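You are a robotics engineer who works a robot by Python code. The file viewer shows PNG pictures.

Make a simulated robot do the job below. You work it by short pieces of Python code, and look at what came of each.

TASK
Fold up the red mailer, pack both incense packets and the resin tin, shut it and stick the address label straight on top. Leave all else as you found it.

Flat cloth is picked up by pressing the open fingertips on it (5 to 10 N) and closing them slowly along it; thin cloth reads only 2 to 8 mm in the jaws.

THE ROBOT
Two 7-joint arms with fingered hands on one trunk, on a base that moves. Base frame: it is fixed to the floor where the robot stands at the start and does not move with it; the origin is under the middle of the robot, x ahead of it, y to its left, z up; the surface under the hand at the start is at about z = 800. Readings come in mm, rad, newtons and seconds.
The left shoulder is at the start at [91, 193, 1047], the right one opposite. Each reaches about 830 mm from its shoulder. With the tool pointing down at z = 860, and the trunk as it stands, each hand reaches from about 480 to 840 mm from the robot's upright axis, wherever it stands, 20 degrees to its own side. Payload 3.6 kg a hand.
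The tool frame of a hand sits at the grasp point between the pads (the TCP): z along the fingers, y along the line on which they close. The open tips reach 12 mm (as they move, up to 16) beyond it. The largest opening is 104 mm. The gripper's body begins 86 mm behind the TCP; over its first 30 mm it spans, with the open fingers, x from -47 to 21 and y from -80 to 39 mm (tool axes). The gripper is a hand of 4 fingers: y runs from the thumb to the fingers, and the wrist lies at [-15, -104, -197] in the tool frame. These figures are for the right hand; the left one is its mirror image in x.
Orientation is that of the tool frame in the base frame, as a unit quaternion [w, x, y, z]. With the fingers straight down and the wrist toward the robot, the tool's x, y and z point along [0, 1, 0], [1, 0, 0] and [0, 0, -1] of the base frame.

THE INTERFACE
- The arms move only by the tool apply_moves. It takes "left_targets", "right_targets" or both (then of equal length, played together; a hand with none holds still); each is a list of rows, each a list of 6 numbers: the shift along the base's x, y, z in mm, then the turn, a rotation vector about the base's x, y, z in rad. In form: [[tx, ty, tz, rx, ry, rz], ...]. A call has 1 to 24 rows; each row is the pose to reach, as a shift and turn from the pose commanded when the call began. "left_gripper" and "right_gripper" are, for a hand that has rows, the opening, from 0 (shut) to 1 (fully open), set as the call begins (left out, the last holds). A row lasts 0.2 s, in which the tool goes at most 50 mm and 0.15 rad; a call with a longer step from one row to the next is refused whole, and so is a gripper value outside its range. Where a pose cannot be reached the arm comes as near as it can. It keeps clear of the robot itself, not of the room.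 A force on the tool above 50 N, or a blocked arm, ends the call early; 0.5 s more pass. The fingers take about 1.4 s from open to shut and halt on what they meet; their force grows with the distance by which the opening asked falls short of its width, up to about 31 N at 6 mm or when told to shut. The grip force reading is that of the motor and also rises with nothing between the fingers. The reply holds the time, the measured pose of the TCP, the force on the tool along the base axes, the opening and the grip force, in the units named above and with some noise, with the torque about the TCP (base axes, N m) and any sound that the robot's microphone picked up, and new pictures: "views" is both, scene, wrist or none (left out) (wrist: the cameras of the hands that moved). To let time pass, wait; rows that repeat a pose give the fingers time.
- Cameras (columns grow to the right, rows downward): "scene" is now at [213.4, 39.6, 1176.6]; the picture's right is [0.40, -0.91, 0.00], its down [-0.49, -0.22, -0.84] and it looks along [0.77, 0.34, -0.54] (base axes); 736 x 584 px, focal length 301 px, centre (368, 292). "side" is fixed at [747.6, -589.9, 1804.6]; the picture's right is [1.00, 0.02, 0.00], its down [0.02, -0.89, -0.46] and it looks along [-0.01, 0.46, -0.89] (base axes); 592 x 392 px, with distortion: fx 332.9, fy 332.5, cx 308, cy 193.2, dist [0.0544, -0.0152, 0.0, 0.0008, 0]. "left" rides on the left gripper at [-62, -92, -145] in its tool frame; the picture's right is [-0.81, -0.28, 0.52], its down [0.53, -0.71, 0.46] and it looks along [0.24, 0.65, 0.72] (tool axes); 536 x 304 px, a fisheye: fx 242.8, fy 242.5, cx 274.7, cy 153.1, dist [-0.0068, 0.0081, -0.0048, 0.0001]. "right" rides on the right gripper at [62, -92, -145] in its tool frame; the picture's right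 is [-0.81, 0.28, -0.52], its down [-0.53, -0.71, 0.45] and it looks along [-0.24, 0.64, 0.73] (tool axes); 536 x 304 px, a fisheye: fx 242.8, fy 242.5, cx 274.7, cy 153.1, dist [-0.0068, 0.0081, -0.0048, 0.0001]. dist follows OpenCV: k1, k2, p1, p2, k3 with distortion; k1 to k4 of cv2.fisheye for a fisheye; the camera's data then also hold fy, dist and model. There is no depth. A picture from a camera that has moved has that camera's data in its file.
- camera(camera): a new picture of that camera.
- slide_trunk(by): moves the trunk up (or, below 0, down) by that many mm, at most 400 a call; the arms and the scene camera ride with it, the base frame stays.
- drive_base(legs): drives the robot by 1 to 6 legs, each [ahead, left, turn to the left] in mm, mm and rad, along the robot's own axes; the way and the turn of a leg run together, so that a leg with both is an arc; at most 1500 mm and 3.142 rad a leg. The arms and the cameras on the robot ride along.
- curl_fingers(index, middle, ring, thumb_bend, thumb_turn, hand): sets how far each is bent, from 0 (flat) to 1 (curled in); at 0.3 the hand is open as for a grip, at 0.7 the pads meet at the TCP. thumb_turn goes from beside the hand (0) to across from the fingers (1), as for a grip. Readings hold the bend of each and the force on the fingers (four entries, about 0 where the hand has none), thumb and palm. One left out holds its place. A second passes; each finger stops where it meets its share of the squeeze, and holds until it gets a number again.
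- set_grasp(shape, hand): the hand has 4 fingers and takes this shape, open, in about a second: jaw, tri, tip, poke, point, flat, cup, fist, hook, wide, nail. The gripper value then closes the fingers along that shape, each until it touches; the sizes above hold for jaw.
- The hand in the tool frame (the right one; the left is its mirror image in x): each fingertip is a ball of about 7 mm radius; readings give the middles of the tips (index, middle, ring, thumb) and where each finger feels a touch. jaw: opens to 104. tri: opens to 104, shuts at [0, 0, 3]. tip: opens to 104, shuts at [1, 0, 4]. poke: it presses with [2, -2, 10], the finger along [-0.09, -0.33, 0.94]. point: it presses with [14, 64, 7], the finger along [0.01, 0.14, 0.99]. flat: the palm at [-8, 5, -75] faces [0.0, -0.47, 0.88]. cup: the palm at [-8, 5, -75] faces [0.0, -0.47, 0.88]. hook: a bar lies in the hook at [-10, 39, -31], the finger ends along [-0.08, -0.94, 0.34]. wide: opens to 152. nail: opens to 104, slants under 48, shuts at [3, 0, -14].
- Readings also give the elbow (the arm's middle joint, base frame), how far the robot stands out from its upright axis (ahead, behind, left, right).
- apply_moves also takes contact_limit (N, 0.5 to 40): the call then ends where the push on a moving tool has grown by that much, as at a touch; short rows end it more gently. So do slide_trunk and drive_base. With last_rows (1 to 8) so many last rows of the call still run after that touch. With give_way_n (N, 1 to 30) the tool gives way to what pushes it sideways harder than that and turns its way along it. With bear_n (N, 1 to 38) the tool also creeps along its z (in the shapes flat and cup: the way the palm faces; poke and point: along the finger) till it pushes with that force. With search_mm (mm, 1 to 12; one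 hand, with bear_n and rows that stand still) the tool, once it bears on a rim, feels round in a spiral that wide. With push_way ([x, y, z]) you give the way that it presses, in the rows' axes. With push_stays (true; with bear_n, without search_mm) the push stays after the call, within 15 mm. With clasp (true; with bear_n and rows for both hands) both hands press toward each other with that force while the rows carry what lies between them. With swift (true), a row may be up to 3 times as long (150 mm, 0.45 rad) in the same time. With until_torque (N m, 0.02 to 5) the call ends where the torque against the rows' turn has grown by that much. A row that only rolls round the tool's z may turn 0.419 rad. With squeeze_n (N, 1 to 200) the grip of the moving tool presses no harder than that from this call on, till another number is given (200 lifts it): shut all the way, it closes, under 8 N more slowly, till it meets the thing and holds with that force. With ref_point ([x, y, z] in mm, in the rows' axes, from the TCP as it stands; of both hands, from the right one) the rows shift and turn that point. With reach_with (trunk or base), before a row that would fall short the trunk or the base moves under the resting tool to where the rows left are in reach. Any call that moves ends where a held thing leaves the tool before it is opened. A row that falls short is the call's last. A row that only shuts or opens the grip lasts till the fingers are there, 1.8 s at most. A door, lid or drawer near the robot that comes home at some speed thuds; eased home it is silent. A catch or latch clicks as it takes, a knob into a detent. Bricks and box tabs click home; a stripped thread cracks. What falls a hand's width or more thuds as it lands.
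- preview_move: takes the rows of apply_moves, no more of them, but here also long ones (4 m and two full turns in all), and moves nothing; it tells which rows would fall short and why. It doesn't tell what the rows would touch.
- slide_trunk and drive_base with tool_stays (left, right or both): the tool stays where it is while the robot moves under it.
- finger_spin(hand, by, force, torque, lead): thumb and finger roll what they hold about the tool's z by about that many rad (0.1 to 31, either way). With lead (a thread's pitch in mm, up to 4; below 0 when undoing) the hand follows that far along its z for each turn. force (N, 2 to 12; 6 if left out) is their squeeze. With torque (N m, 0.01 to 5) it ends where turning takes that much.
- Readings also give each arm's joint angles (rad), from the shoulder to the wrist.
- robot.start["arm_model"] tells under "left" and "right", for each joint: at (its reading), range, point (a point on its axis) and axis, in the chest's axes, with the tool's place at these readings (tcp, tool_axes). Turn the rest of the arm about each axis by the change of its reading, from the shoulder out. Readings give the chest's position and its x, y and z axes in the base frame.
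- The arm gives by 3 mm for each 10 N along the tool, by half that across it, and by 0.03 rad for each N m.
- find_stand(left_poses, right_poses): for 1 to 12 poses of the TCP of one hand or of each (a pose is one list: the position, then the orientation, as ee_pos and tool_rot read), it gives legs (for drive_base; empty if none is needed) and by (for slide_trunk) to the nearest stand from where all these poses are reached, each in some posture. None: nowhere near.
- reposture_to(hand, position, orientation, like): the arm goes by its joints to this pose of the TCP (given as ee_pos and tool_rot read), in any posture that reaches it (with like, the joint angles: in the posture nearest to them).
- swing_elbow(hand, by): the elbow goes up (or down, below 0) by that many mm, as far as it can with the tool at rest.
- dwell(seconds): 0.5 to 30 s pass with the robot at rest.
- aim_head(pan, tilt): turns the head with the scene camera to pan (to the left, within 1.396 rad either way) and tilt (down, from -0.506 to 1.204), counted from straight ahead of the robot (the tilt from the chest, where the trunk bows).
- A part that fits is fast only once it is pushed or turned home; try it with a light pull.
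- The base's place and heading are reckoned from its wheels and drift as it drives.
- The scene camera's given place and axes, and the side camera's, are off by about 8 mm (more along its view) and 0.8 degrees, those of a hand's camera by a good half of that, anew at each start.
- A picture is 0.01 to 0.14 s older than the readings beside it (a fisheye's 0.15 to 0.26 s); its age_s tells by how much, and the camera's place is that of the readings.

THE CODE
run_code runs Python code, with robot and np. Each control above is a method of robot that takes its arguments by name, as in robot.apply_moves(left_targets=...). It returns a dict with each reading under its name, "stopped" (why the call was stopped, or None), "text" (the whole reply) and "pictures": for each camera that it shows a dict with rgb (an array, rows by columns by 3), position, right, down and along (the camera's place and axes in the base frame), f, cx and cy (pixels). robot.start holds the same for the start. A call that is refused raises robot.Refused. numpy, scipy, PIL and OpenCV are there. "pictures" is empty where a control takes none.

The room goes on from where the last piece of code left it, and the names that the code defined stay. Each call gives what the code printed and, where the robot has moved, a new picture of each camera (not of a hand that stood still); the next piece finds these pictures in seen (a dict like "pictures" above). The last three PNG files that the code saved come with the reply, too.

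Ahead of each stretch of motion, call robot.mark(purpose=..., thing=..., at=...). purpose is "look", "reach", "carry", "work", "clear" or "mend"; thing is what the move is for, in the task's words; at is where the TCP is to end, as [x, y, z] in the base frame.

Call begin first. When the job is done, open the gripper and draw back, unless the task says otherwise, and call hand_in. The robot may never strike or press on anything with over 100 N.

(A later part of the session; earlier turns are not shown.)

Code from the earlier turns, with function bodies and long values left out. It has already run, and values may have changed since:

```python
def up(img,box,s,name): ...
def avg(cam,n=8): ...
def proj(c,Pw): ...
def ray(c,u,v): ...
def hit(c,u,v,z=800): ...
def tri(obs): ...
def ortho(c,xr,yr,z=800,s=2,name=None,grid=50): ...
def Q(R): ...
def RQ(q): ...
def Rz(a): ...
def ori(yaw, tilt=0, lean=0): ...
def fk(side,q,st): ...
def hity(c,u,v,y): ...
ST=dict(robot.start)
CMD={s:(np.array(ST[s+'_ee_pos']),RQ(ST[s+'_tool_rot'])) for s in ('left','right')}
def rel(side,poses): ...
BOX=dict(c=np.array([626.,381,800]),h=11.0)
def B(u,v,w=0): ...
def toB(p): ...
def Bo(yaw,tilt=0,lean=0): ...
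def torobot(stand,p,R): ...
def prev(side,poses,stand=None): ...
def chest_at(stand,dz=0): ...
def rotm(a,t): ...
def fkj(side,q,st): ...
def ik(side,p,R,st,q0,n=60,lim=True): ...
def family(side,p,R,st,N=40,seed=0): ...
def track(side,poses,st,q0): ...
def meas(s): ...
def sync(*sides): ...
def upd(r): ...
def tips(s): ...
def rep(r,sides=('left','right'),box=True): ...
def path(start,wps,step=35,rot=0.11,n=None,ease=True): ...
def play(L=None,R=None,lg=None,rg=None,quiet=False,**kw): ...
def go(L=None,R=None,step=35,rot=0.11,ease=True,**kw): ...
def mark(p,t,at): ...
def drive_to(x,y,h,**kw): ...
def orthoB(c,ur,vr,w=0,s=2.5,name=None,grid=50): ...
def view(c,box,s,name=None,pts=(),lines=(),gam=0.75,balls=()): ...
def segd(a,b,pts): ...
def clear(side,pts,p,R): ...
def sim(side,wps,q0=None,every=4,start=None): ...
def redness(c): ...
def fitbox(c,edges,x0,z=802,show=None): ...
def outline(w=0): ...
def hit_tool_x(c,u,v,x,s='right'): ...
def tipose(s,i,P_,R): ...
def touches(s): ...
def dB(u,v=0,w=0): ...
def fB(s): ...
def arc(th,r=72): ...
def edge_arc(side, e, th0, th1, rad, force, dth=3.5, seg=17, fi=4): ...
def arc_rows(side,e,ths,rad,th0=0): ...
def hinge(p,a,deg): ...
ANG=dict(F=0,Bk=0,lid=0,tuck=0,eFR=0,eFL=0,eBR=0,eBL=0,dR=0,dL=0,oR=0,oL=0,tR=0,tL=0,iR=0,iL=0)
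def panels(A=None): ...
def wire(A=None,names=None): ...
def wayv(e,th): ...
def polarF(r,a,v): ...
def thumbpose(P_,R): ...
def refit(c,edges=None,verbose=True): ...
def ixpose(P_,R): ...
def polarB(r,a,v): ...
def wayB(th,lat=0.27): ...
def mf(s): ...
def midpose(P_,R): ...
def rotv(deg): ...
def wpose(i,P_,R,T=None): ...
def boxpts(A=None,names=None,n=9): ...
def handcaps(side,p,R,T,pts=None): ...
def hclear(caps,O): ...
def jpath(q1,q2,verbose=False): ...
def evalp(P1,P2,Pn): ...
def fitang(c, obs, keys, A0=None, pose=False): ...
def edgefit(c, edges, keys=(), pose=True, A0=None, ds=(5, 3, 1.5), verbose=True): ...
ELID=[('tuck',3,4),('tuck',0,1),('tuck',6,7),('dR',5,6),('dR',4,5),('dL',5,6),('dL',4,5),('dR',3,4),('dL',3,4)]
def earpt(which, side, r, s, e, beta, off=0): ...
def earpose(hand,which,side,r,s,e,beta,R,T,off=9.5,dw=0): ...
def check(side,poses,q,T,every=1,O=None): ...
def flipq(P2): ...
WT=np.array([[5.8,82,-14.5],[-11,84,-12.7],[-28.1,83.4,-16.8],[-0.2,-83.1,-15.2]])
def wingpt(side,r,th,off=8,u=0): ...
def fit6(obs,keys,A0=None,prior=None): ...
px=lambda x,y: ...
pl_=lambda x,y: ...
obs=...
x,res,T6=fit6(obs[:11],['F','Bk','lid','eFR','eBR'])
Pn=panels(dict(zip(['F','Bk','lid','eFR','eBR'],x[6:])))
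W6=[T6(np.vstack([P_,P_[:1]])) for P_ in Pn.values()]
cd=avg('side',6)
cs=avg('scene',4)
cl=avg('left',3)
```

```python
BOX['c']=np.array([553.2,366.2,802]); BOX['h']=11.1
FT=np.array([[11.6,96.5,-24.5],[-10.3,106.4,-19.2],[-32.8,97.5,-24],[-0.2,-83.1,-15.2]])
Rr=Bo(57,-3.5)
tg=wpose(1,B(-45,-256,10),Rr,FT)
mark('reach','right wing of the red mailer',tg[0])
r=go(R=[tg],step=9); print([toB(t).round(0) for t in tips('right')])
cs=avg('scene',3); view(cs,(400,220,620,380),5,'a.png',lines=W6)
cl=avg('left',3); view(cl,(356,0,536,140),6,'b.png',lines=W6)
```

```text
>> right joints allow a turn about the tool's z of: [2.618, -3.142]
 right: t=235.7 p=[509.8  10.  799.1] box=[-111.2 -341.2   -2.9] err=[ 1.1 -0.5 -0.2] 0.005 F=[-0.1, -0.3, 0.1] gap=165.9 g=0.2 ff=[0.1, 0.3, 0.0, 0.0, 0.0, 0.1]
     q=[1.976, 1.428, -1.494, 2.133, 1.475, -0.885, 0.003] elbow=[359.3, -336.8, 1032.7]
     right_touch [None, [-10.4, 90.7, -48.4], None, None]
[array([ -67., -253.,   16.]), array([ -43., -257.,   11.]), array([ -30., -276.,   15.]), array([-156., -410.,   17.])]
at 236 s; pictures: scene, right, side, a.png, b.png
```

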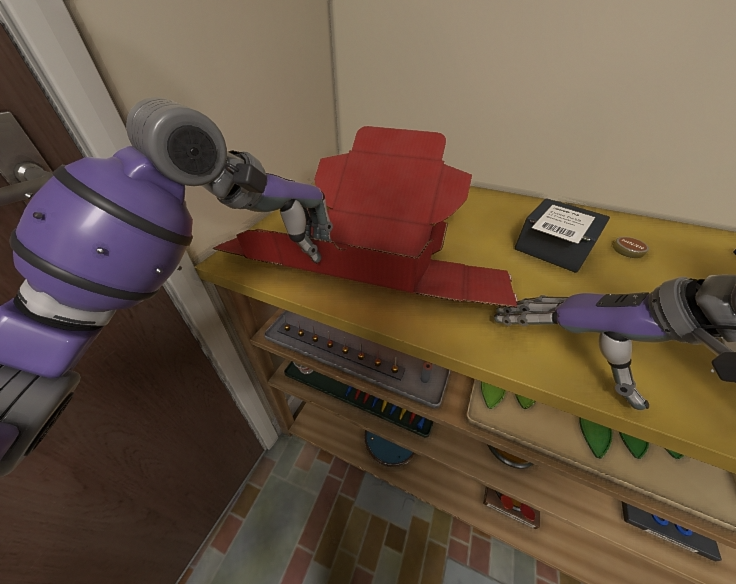

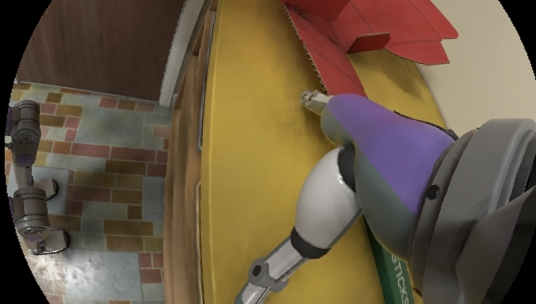

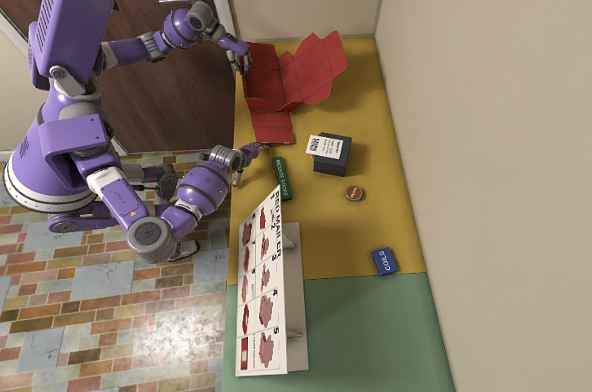

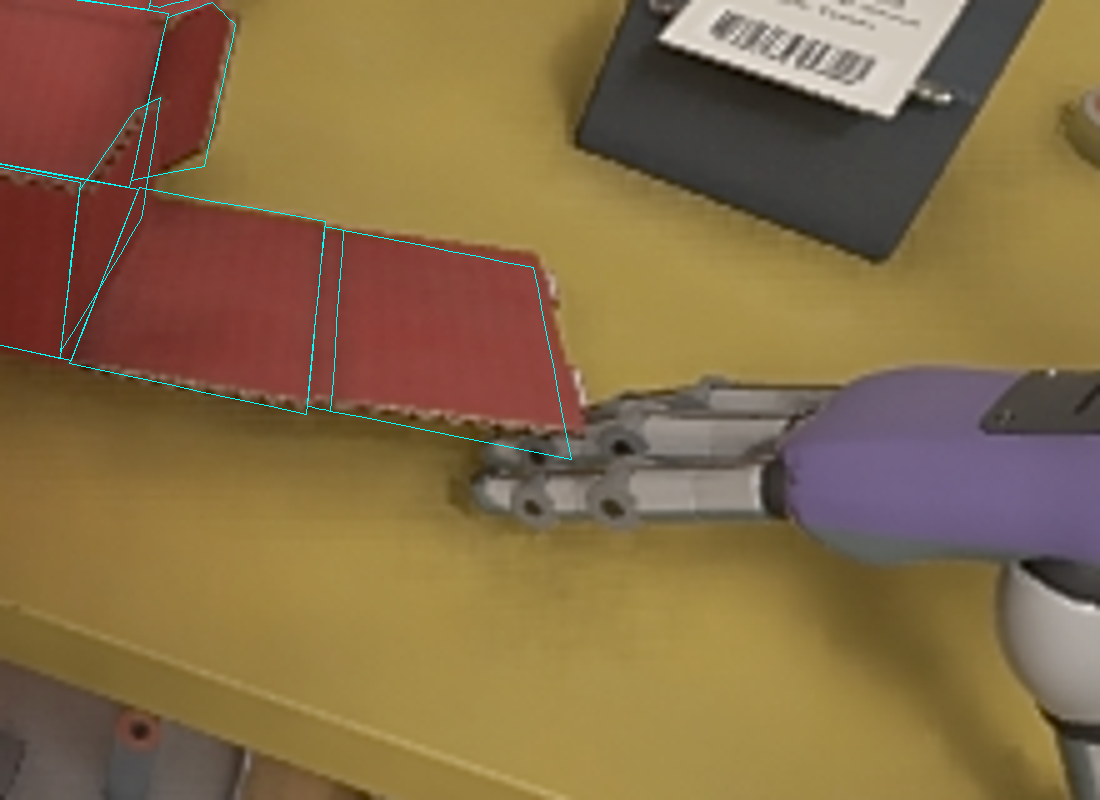

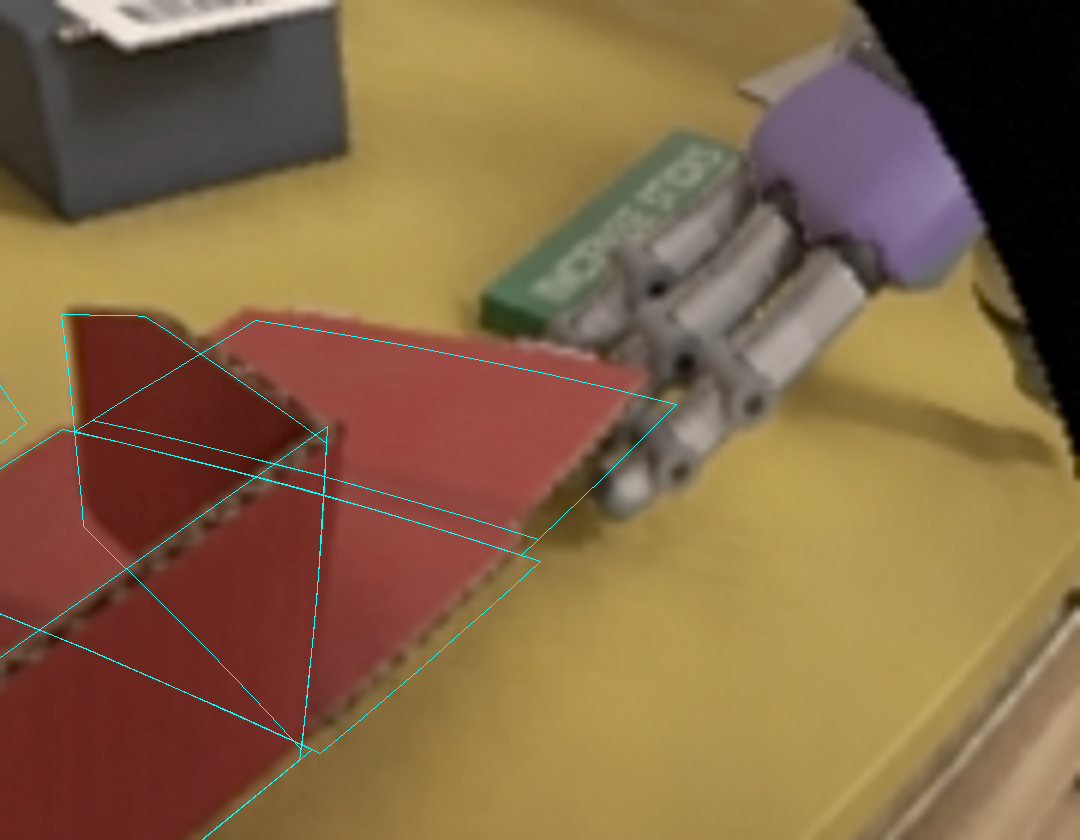

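```python
sync('left'); L0=CMD['left']; print(toB(L0[0]))
tl=(B(-84.5,toB(L0[0])[1],43.5),L0[1])
tr=wpose(1,B(-41,-249,26),Bo(58,1),FT)
mark('work','raise the right wing',tr[0])
r=go(L=[tl],R=[tr],step=8)
print([toB(t).round(0) for t in tips('right')])
cs=avg('scene',3); view(cs,(200,80,600,400),2.8,'a.png',lines=wire({'oR':15},names=['base','oR','iR','F','oL','iL']))
```

```text
[-80.15  35.6   81.1 ]
  >> left joints allow a turn about the tool's z of: [1.92, -2.967]
  >> right joints allow a turn about the tool's z of: [2.618, -3.142]
 left: t=237.4 p=[464.4 383.3 845.3] box=[-83.8  33.9  43.3] err=[ 1.  -1.6 -0.2] 0.009 F=[0.3, 0.9, 1.3] gap=0.3 g=24.7 ff=[16.7, 7.1, 0.9, 0.0, 23.7, 0.0]
     q=[1.463, 0.553, -0.565, 1.775, 0.991, -1.407, 0.29] elbow=[97.7, 478.8, 882.8]
     left_touch [[-7.4, 1.8, 3.3], [11.4, -1.8, 4.1], [26.0, -7.9, -2.3], [1.2, -3.7, 3.0]]
 right: t=237.4 p=[515.1  17.5 807. ] box=[-104.5 -334.8    5. ] err=[ 1.6 -1.1  0.1] 0.009 F=[-0.7, -0.9, -1.5] gap=170.3 g=0.7 ff=[0.1, 0.8, 0.0, 0.1, 0.0, 0.0]
     q=[1.962, 1.445, -1.482, 2.129, 1.504, -0.805, -0.044] elbow=[353.0, -340.7, 1034.8]
     right_touch [None, [-6.3, 94.9, -46.8], None, None]
[array([ -60., -244.,   37.]), array([ -36., -246.,   33.]), array([ -25., -270.,   31.]), array([-149., -405.,   18.])]
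at 237 s; pictures: scene, right, left, side, a.png
```

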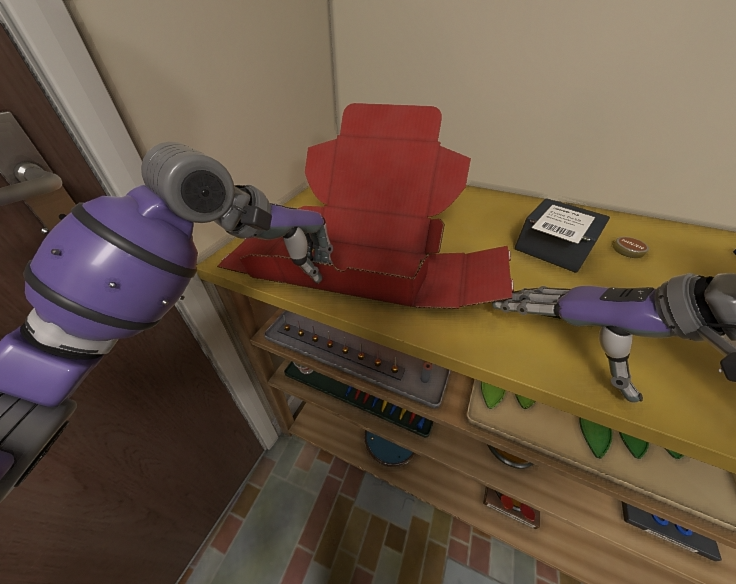

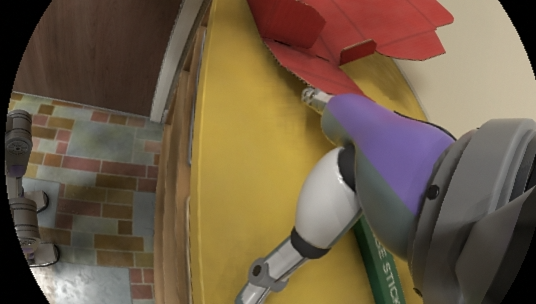

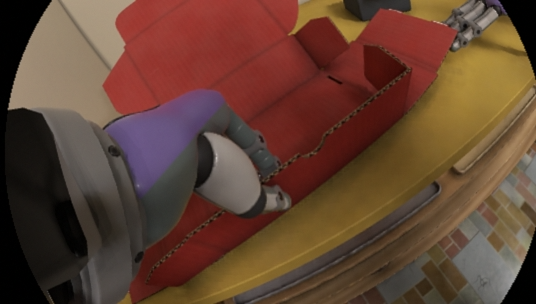

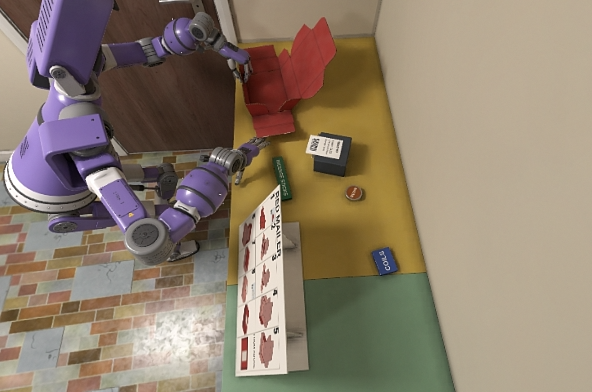

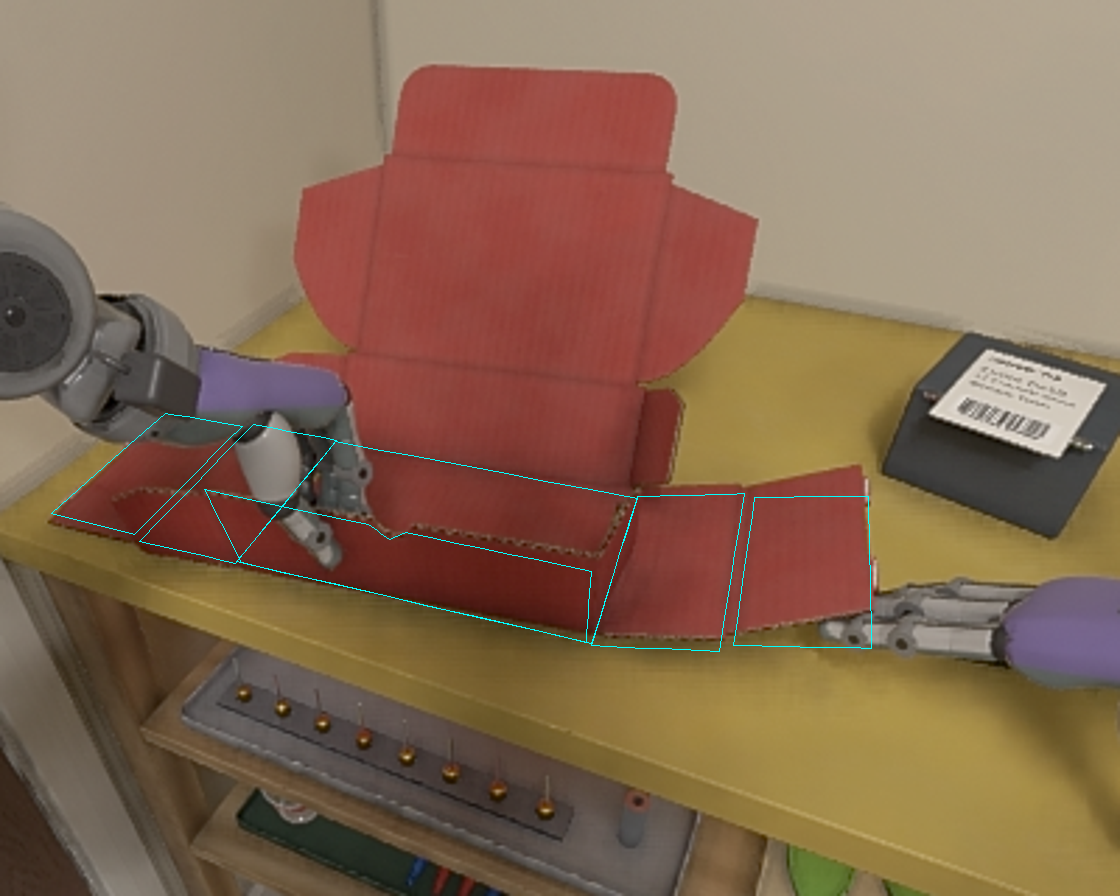

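```python
sync('left'); L0=CMD['left']
mark('work','hold the red mailer down',L0[0]+dB(6,0,0))
r=play(L=[L0]*3+[(L0[0]+dB(d,0,0),L0[1]) for d in (2,4,6,6)],bear_n=12,push_way=[0,0,-1],push_stays=True)
cs=avg('scene',4)
ANG.update(oR=15,tR=6,iR=6,Bk=55,lid=-2,F=85,eFR=79,eBR=65)
EL_=[('iL',0,1,0.3,0.9),('base',0,1,0.05,0.9)]
edgefit(cs,EL_+ELID+[('iR',2,3),('oR',2,3,0.1,0.6),('oR',0,1),('iR',0,1,0.1,0.5)],keys=('Bk','oR','tR'),ds=(8,4,2))
view(cs,(200,80,600,400),2.8,'a.png',lines=wire(),balls=tips('right')); print(toB(meas('left')[0]),[toB(t).round(0) for t in tips('right')],ST['right_touch'])
```

```text
>> left joints allow a turn about the tool's z of: [1.745, -2.793]
 left: t=239.3 p=[469.3 386.1 842.7] box=[-78.5  35.7  40.7] err=[0. 0. 0.] 0.000 F=[-2.8, -2.1, 11.5] gap=0.3 g=24.9 ff=[13.4, 8.6, 0.6, 0.0, 24.4, 0.1]
     q=[1.473, 0.539, -0.574, 1.744, 0.988, -1.4, 0.272] elbow=[101.3, 471.9, 884.7]
     left_still pressing with 12
     left_touch [[-5.0, 1.1, 3.1], [11.0, -2.4, 2.2], [25.7, -7.3, -2.9], [0.8, -3.2, 3.1]]
box [552.74 368.02 802.  ] 13.16 {'Bk': 52.9, 'oR': 11.9, 'tR': 7.7} [0.75 0.75 0.77 0.81 0.8  0.79 0.81 0.78 0.82 0.7  0.77 0.83 0.82 0.64 0.61]
[-77.13  36.6   40.7 ] [array([ -73., -247.,   30.]), array([ -49., -256.,   21.]), array([ -35., -271.,   30.]), array([-164., -401.,   18.])] [[9.7, 99.9, -31.3], None, None, None]
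at 239 s; pictures: scene, right, left, side, a.png
```

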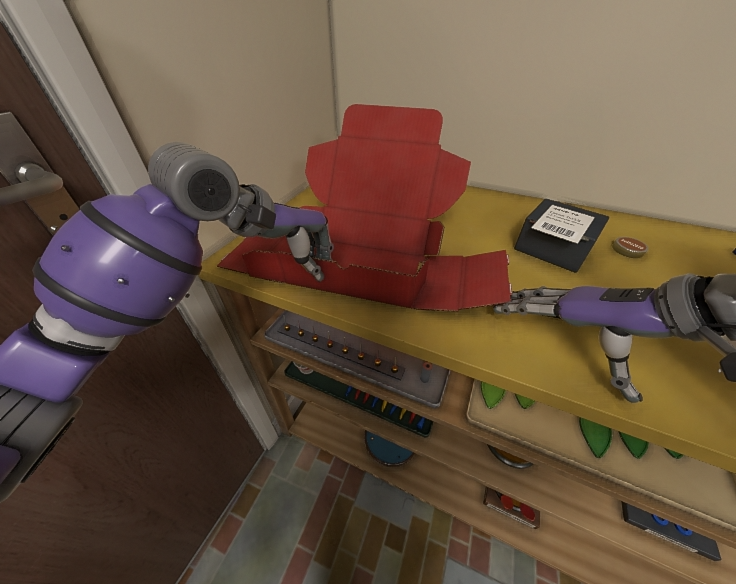

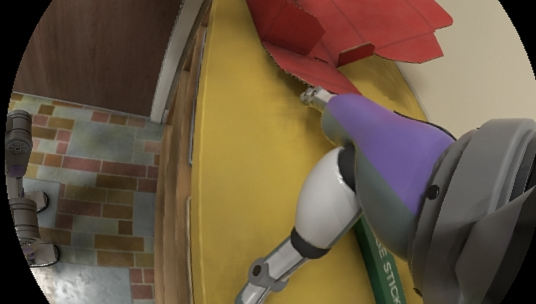

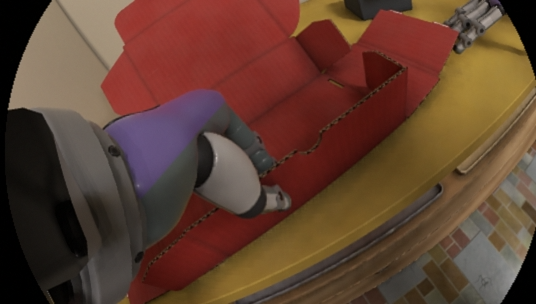

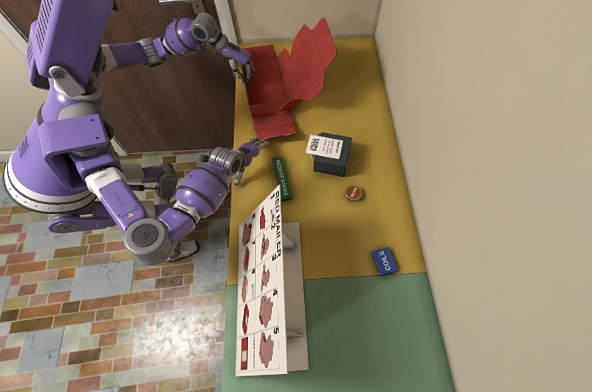

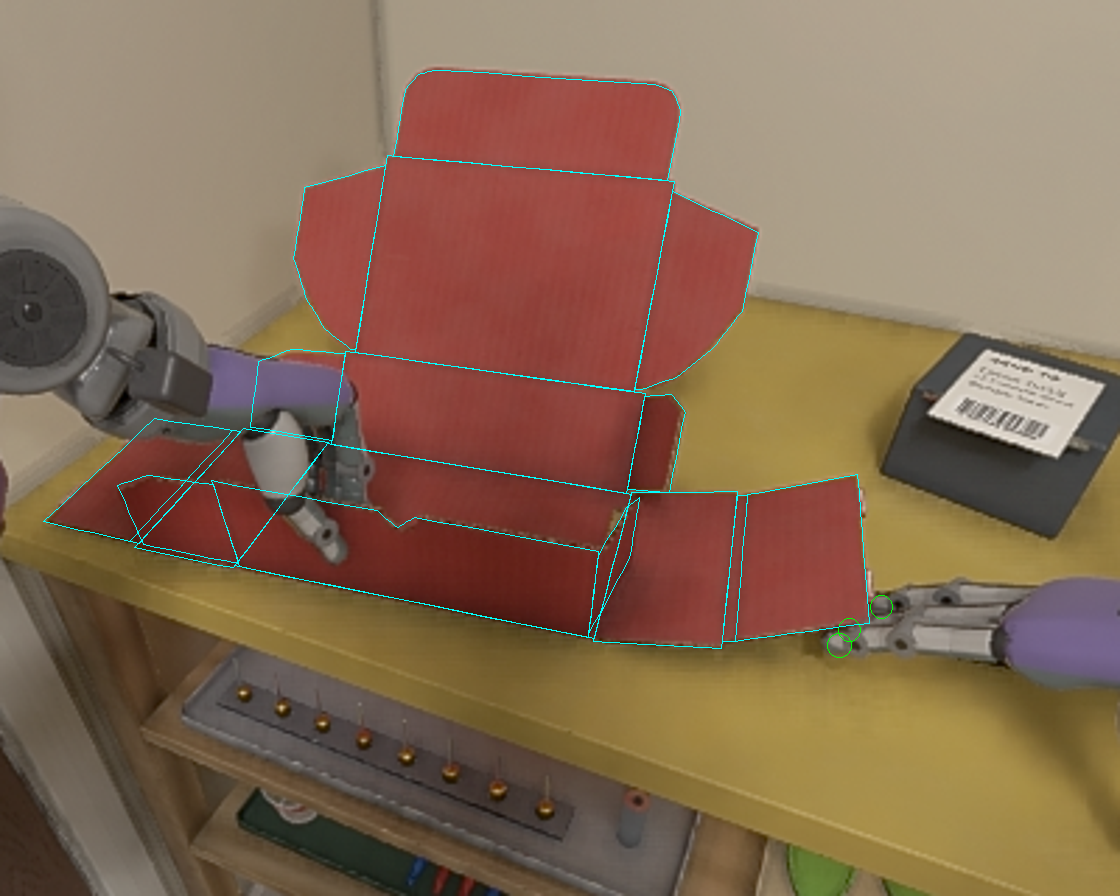

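```python
def pol(side,r,a,u,c=(117.5,0)):
    a=np.radians(a); return B(u,side*(c[0]+r*np.cos(a)),c[1]+r*np.sin(a))
UP=[(20,128,-38,61,5),(33,123,-28,68,9),(46,122,-20,75,11),(58,122,-14,81,10)]
wU=[wpose(1,pol(-1,r_,a,u),Bo(y_,t_),FT) for a,r_,u,y_,t_ in UP]
q=check('right',wU,ST['right_joint angles'],FT)
```

```text
0 True [ -98. -324.   15.] tips [[-62.0, -236.0, 48.0], [-23.0, -257.0, 48.0], [-138.0, -398.0, 23.0]] el [ 359. -334. 1033.] {'card': 67} blk 134 stk 60 
1 True [ -76. -311.   31.] tips [[-52.0, -222.0, 71.0], [-11.0, -238.0, 70.0], [-107.0, -390.0, 33.0]] el [ 373. -320. 1030.] {'card': 48} blk 126 stk 76 
2 True [ -56. -297.   49.] tips [[-44.0, -207.0, 91.0], [-1.0, -217.0, 91.0], [-78.0, -379.0, 48.0]] el [ 393. -298. 1027.] {'card': 31} blk 124 stk 53 
3 True [ -40. -281.   66.] tips [[-37.0, -189.0, 107.0], [7.0, -195.0, 107.0], [-53.0, -364.0, 67.0]] el [ 414. -269. 1029.] {'card': 29} blk 121 stk 48
at 239 s; pictures: none, as the robot has not moved
```

```python
UP=[(20,128,-38,60,4),(33,124,-28,64,6),(46,123,-20,69,6),(58,123,-14,75,4)]
wU=[wpose(1,pol(-1,r_,a,u),Bo(y_,t_),FT) for a,r_,u,y_,t_ in UP]
T=track('right',wU,ST,ST['right_joint angles']); print([clear('right',t[1],*p_)['card'] for t,p_ in zip(T,wU)])
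mark('work','raise the right wing',wU[-1][0])
r=go(R=wU,step=15)
print([toB(t).round(0) for t in tips('right')],ST['left_contact_force'])
cs=avg('scene',4); ANG.update(oR=55,tR=5,iR=5)
edgefit(cs,EL_+ELID+[('iR',2,3),('iR',1,2,0.6,0.95),('oR',0,1),('iR',0,1,0.1,0.5)],keys=('Bk','oR','tR'),ds=(6,3,2))
view(cs,(300,140,600,360),3.8,'a.png',lines=wire(),balls=tips('right'))
cl=avg('left',3); view(cl,(286,0,506,150),5,'b.png')
```

```text
[69, 60, 53, 52]
  >> right joints allow a turn about the tool's z of: [3.316, -2.443]
 right: t=242.4 p=[568.2  82.6 879.6] box=[ -49.9 -281.4   77.6] err=[ 1.2  0.1 -0.1] 0.007 F=[1.1, -0.9, -0.2] gap=172.8 g=0.3 ff=[0.9, 0.0, 0.1, 0.0, 0.0, 0.0]
     q=[2.108, 1.148, -1.398, 1.723, 1.922, -1.047, -0.565] elbow=[412.5, -268.5, 1038.8]
     right_touch [[17.3, 110.6, -35.7], None, None, None]
[array([ -36., -181.,  119.]), array([ -13., -183.,  106.]), array([   7., -198.,  109.]), array([ -71., -363.,   87.])] [-1.6, -1.7, 10.4]
box [554.69 371.79 802.  ] 14.68 {'Bk': 53.0, 'oR': 59.0, 'tR': 5.5} [0.7  0.81 0.78 0.81 0.8  0.77 0.82 0.77 0.8  0.72 0.73 0.69 0.38 0.79 0.64]
at 243 s; pictures: scene, right, side, a.png, b.png
```

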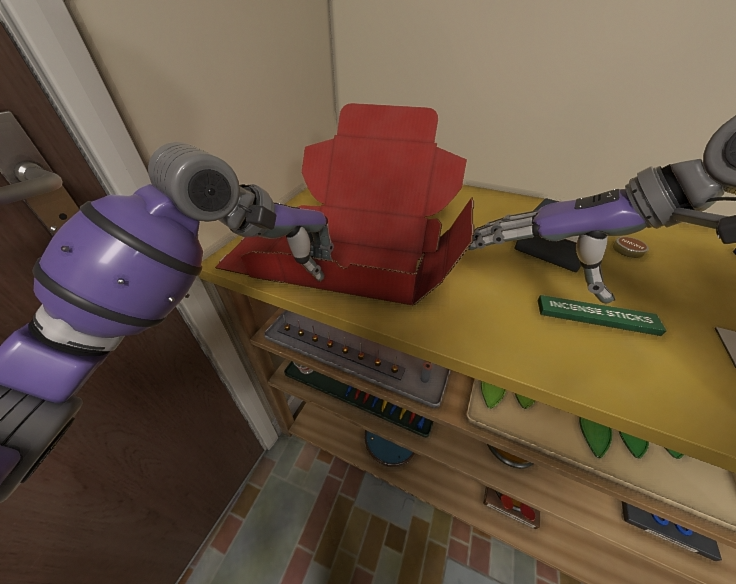

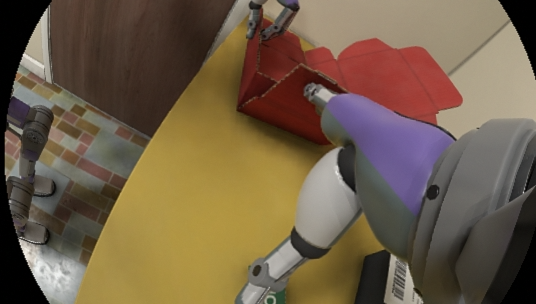

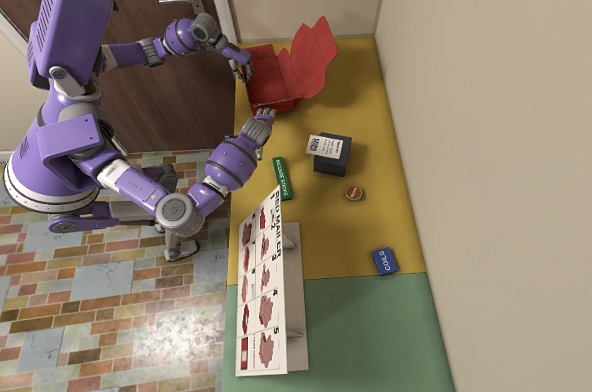

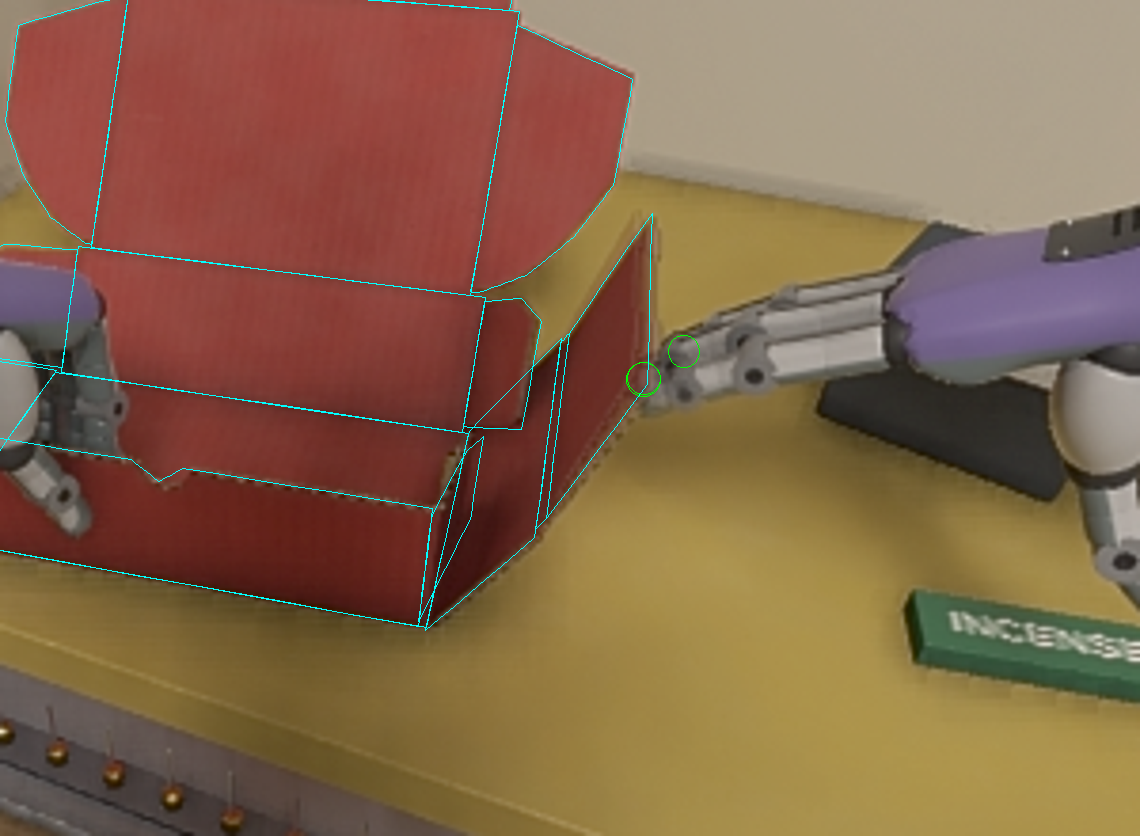

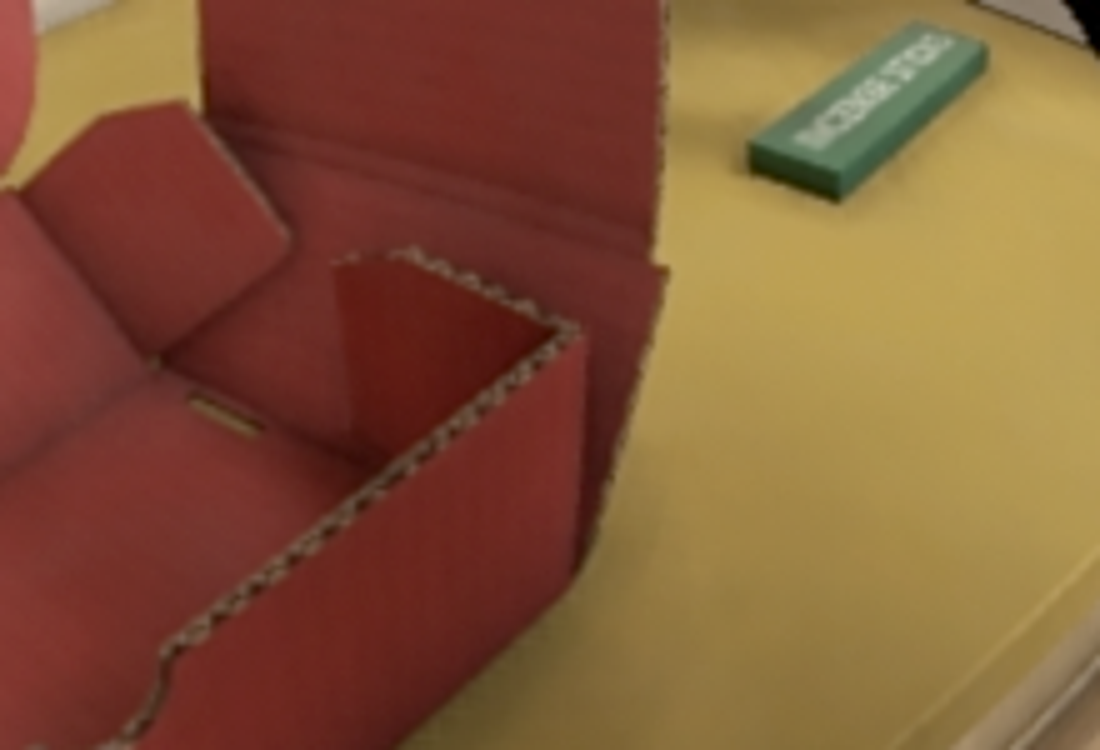

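```python
def platept(side,phi,r=52,off=8,u=0,c=(115.5,72.5)):
    p=np.radians(phi); return B(u,side*(c[0]-r*np.sin(p)+off*np.cos(p)),c[1]+r*np.cos(p)+off*np.sin(p))
wU=[wpose(1,pol(-1,124,64,-12),Bo(80,2),WT),wpose(1,pol(-1,124,76,-10),Bo(85,2),WT),wpose(1,platept(-1,0,u=-8),Bo(88,2),WT),wpose(1,platept(-1,12,u=-8),Bo(88,2),WT)]
T=track('right',wU,ST,ST['right_joint angles']); print([(t[2],clear('right',t[1],*p_)['card']) for t,p_ in zip(T,wU)])
mark('work','raise the right wing',wU[-1][0])
r=go(R=wU,step=14,rg=1.0)
print([toB(t).round(0) for t in tips('right')],ST['left_contact_force'],ST['right_shape'],ST['right_fingertips'])
cs=avg('scene',4); ANG.update(oR=90,tR=6,iR=6,eFR=90,eBR=90)
edgefit(cs,EL_+[e for e in ELID if e[0]!='dR'],keys=('Bk',),ds=(6,3,2))
view(cs,(300,140,600,360),3.8,'a.png',lines=wire(),balls=tips('right'))
cl=avg('left',3); view(cl,(256,0,476,150),5,'b.png')
```

```text
[(True, 69), (True, 81), (True, 92), (True, 98)]
  >> right joints allow a turn about the tool's z of: [3.665, -1.047]
 right: t=245.0 p=[584.8 177.3 912.7] box=[ -20.2 -195.8  110.7] err=[1.7 0.3 1.3] 0.009 F=[0.2, -0.5, -0.3] gap=151.6 g=0.0 ff=[0.6, 0.6, 0.0, 0.1, 0.0, 0.0]
     q=[2.19, 0.763, -1.377, 1.335, 1.993, -1.255, -0.766] elbow=[461.8, -160.9, 1051.2]
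     right_touch [[10.2, 88.4, -9.1], [-8.1, 89.7, -13.2], None, None]
[array([ -23., -114.,  128.]), array([  -6., -114.,  128.]), array([  11., -114.,  131.]), array([ -23., -279.,  123.])] [-2.4, -2.8, 11.5] wide [[5.9, 82.2, -14.4], [-11.3, 83.0, -13.8], [-28.0, 83.8, -17.6], [-0.2, -83.1, -15.2]]
box [554.9  369.76 802.  ] 14.97 {'Bk': 53.1} [0.78 0.83 0.81 0.68 0.82 0.8  0.83 0.77]
at 245 s; pictures: scene, right, side, a.png, b.png
```

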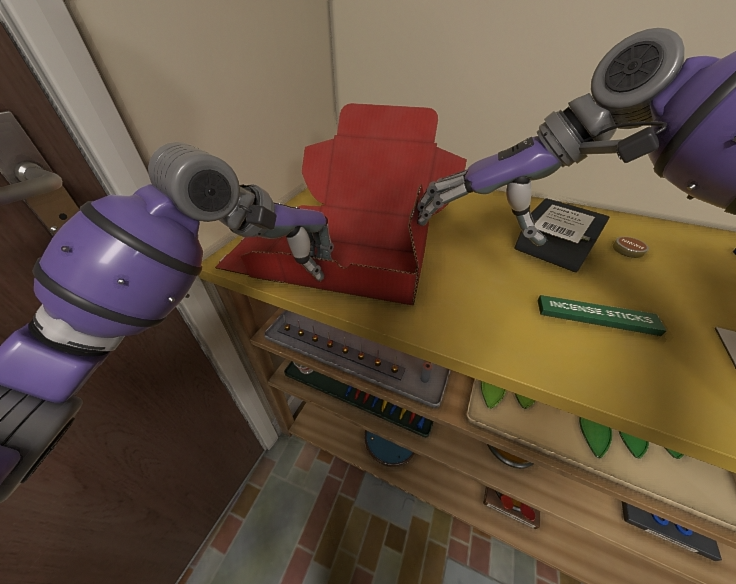

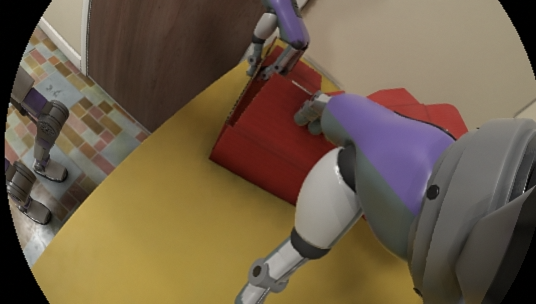

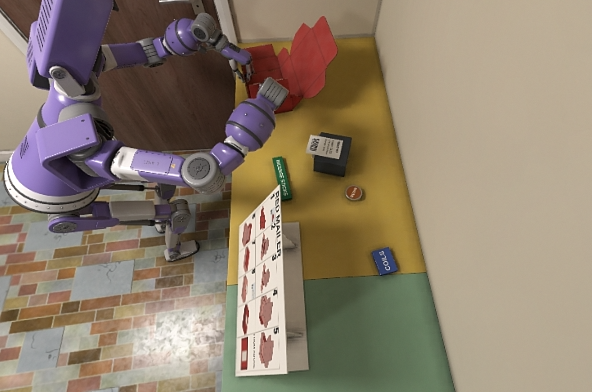

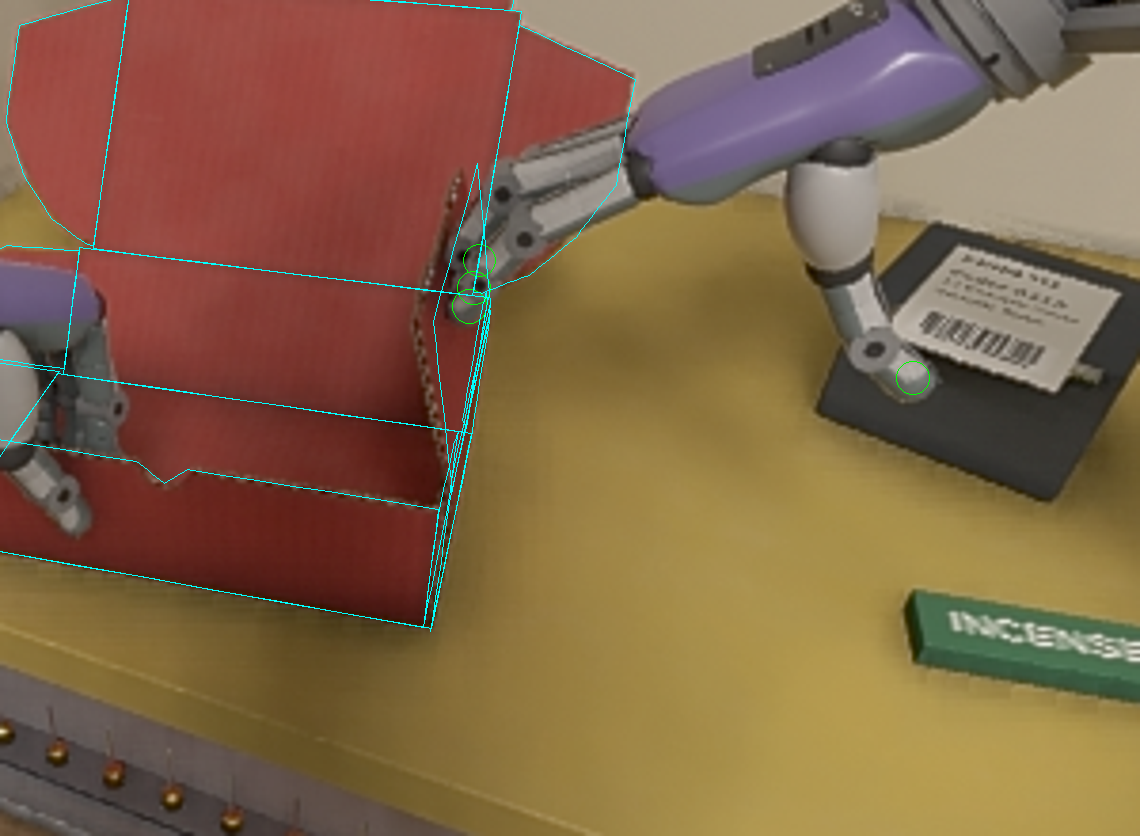

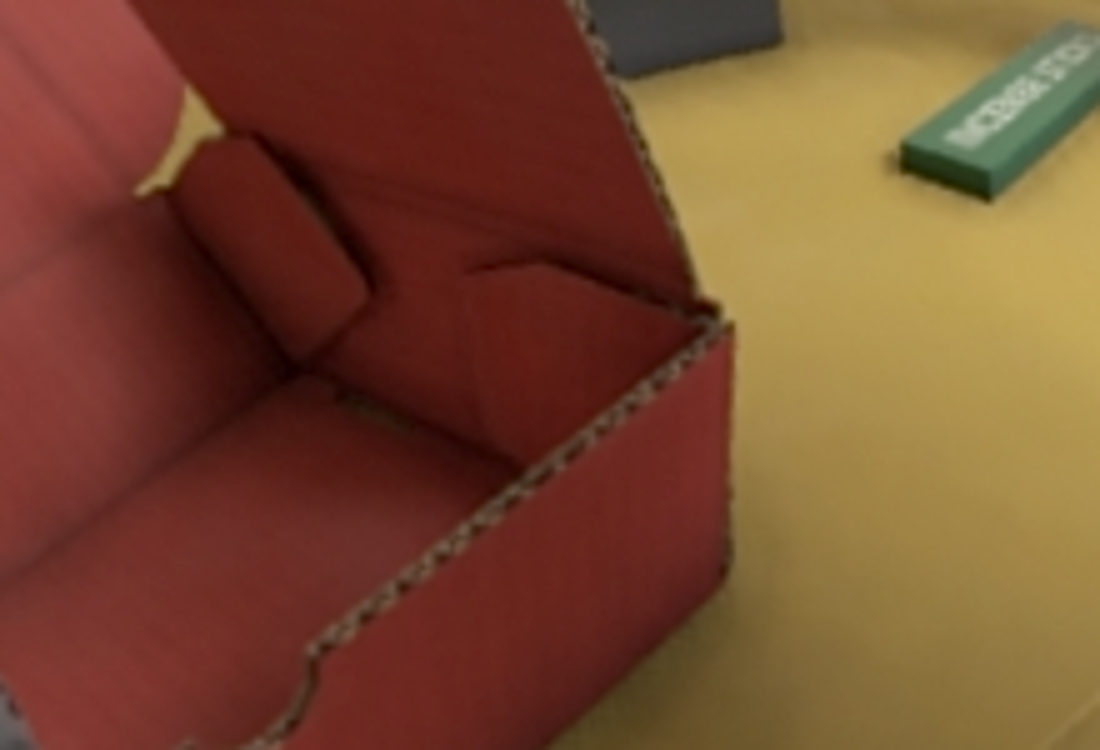

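```python
wU=[wpose(1,platept(-1,ph,u=-6),Bo(88,t_),WT) for ph,t_ in[(28,3),(44,4),(60,5)]]
mark('work','roll over the right inner wall',wU[-1][0])
r=go(R=wU,step=9)
print([toB(t).round(0) for t in tips('right')],ST['left_contact_force'])
cs=avg('scene',4); ANG.update(oR=90,tR=40,iR=20)
edgefit(cs,EL_+[e for e in ELID if e[0]!='dR'],keys=('Bk',),ds=(6,3,2))
view(cs,(300,140,600,360),3.8,'a.png',lines=wire(names=['base','Bk','oR','iR']),balls=tips('right'))
cl=avg('left',3); view(cl,(236,0,456,150),5,'b.png',gam=0.55)
cr=avg('right',3); view(cr,(190,20,400,200),5,'c.png',gam=0.6)
```

```text
>> right joints allow a turn about the tool's z of: [3.491, -0.873]
 right: t=246.7 p=[576.9 214.3 889.9] box=[ -18.9 -155.9   87.9] err=[0.7 1.  2.4] 0.010 F=[1.1, -3.4, 2.1] gap=151.5 g=0.1 ff=[0.0, 2.4, 0.1, 0.1, 0.0, 0.1]
     q=[2.122, 0.7, -1.358, 1.311, 1.981, -1.169, -0.778] elbow=[462.8, -140.6, 1031.5]
     right_touch [None, [-7.4, 85.9, -5.4], None, None]
[array([-22., -75., 111.]), array([ -5., -75., 109.]), array([ 12., -75., 113.]), array([ -22., -240.,   95.])] [-0.2, -0.4, 11.9]
box [554.95 369.94 802.  ] 15.05 {'Bk': 54.3} [0.79 0.84 0.82 0.68 0.81 0.8  0.83 0.77]
at 247 s; pictures: scene, right, side, a.png, b.png, c.png
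```

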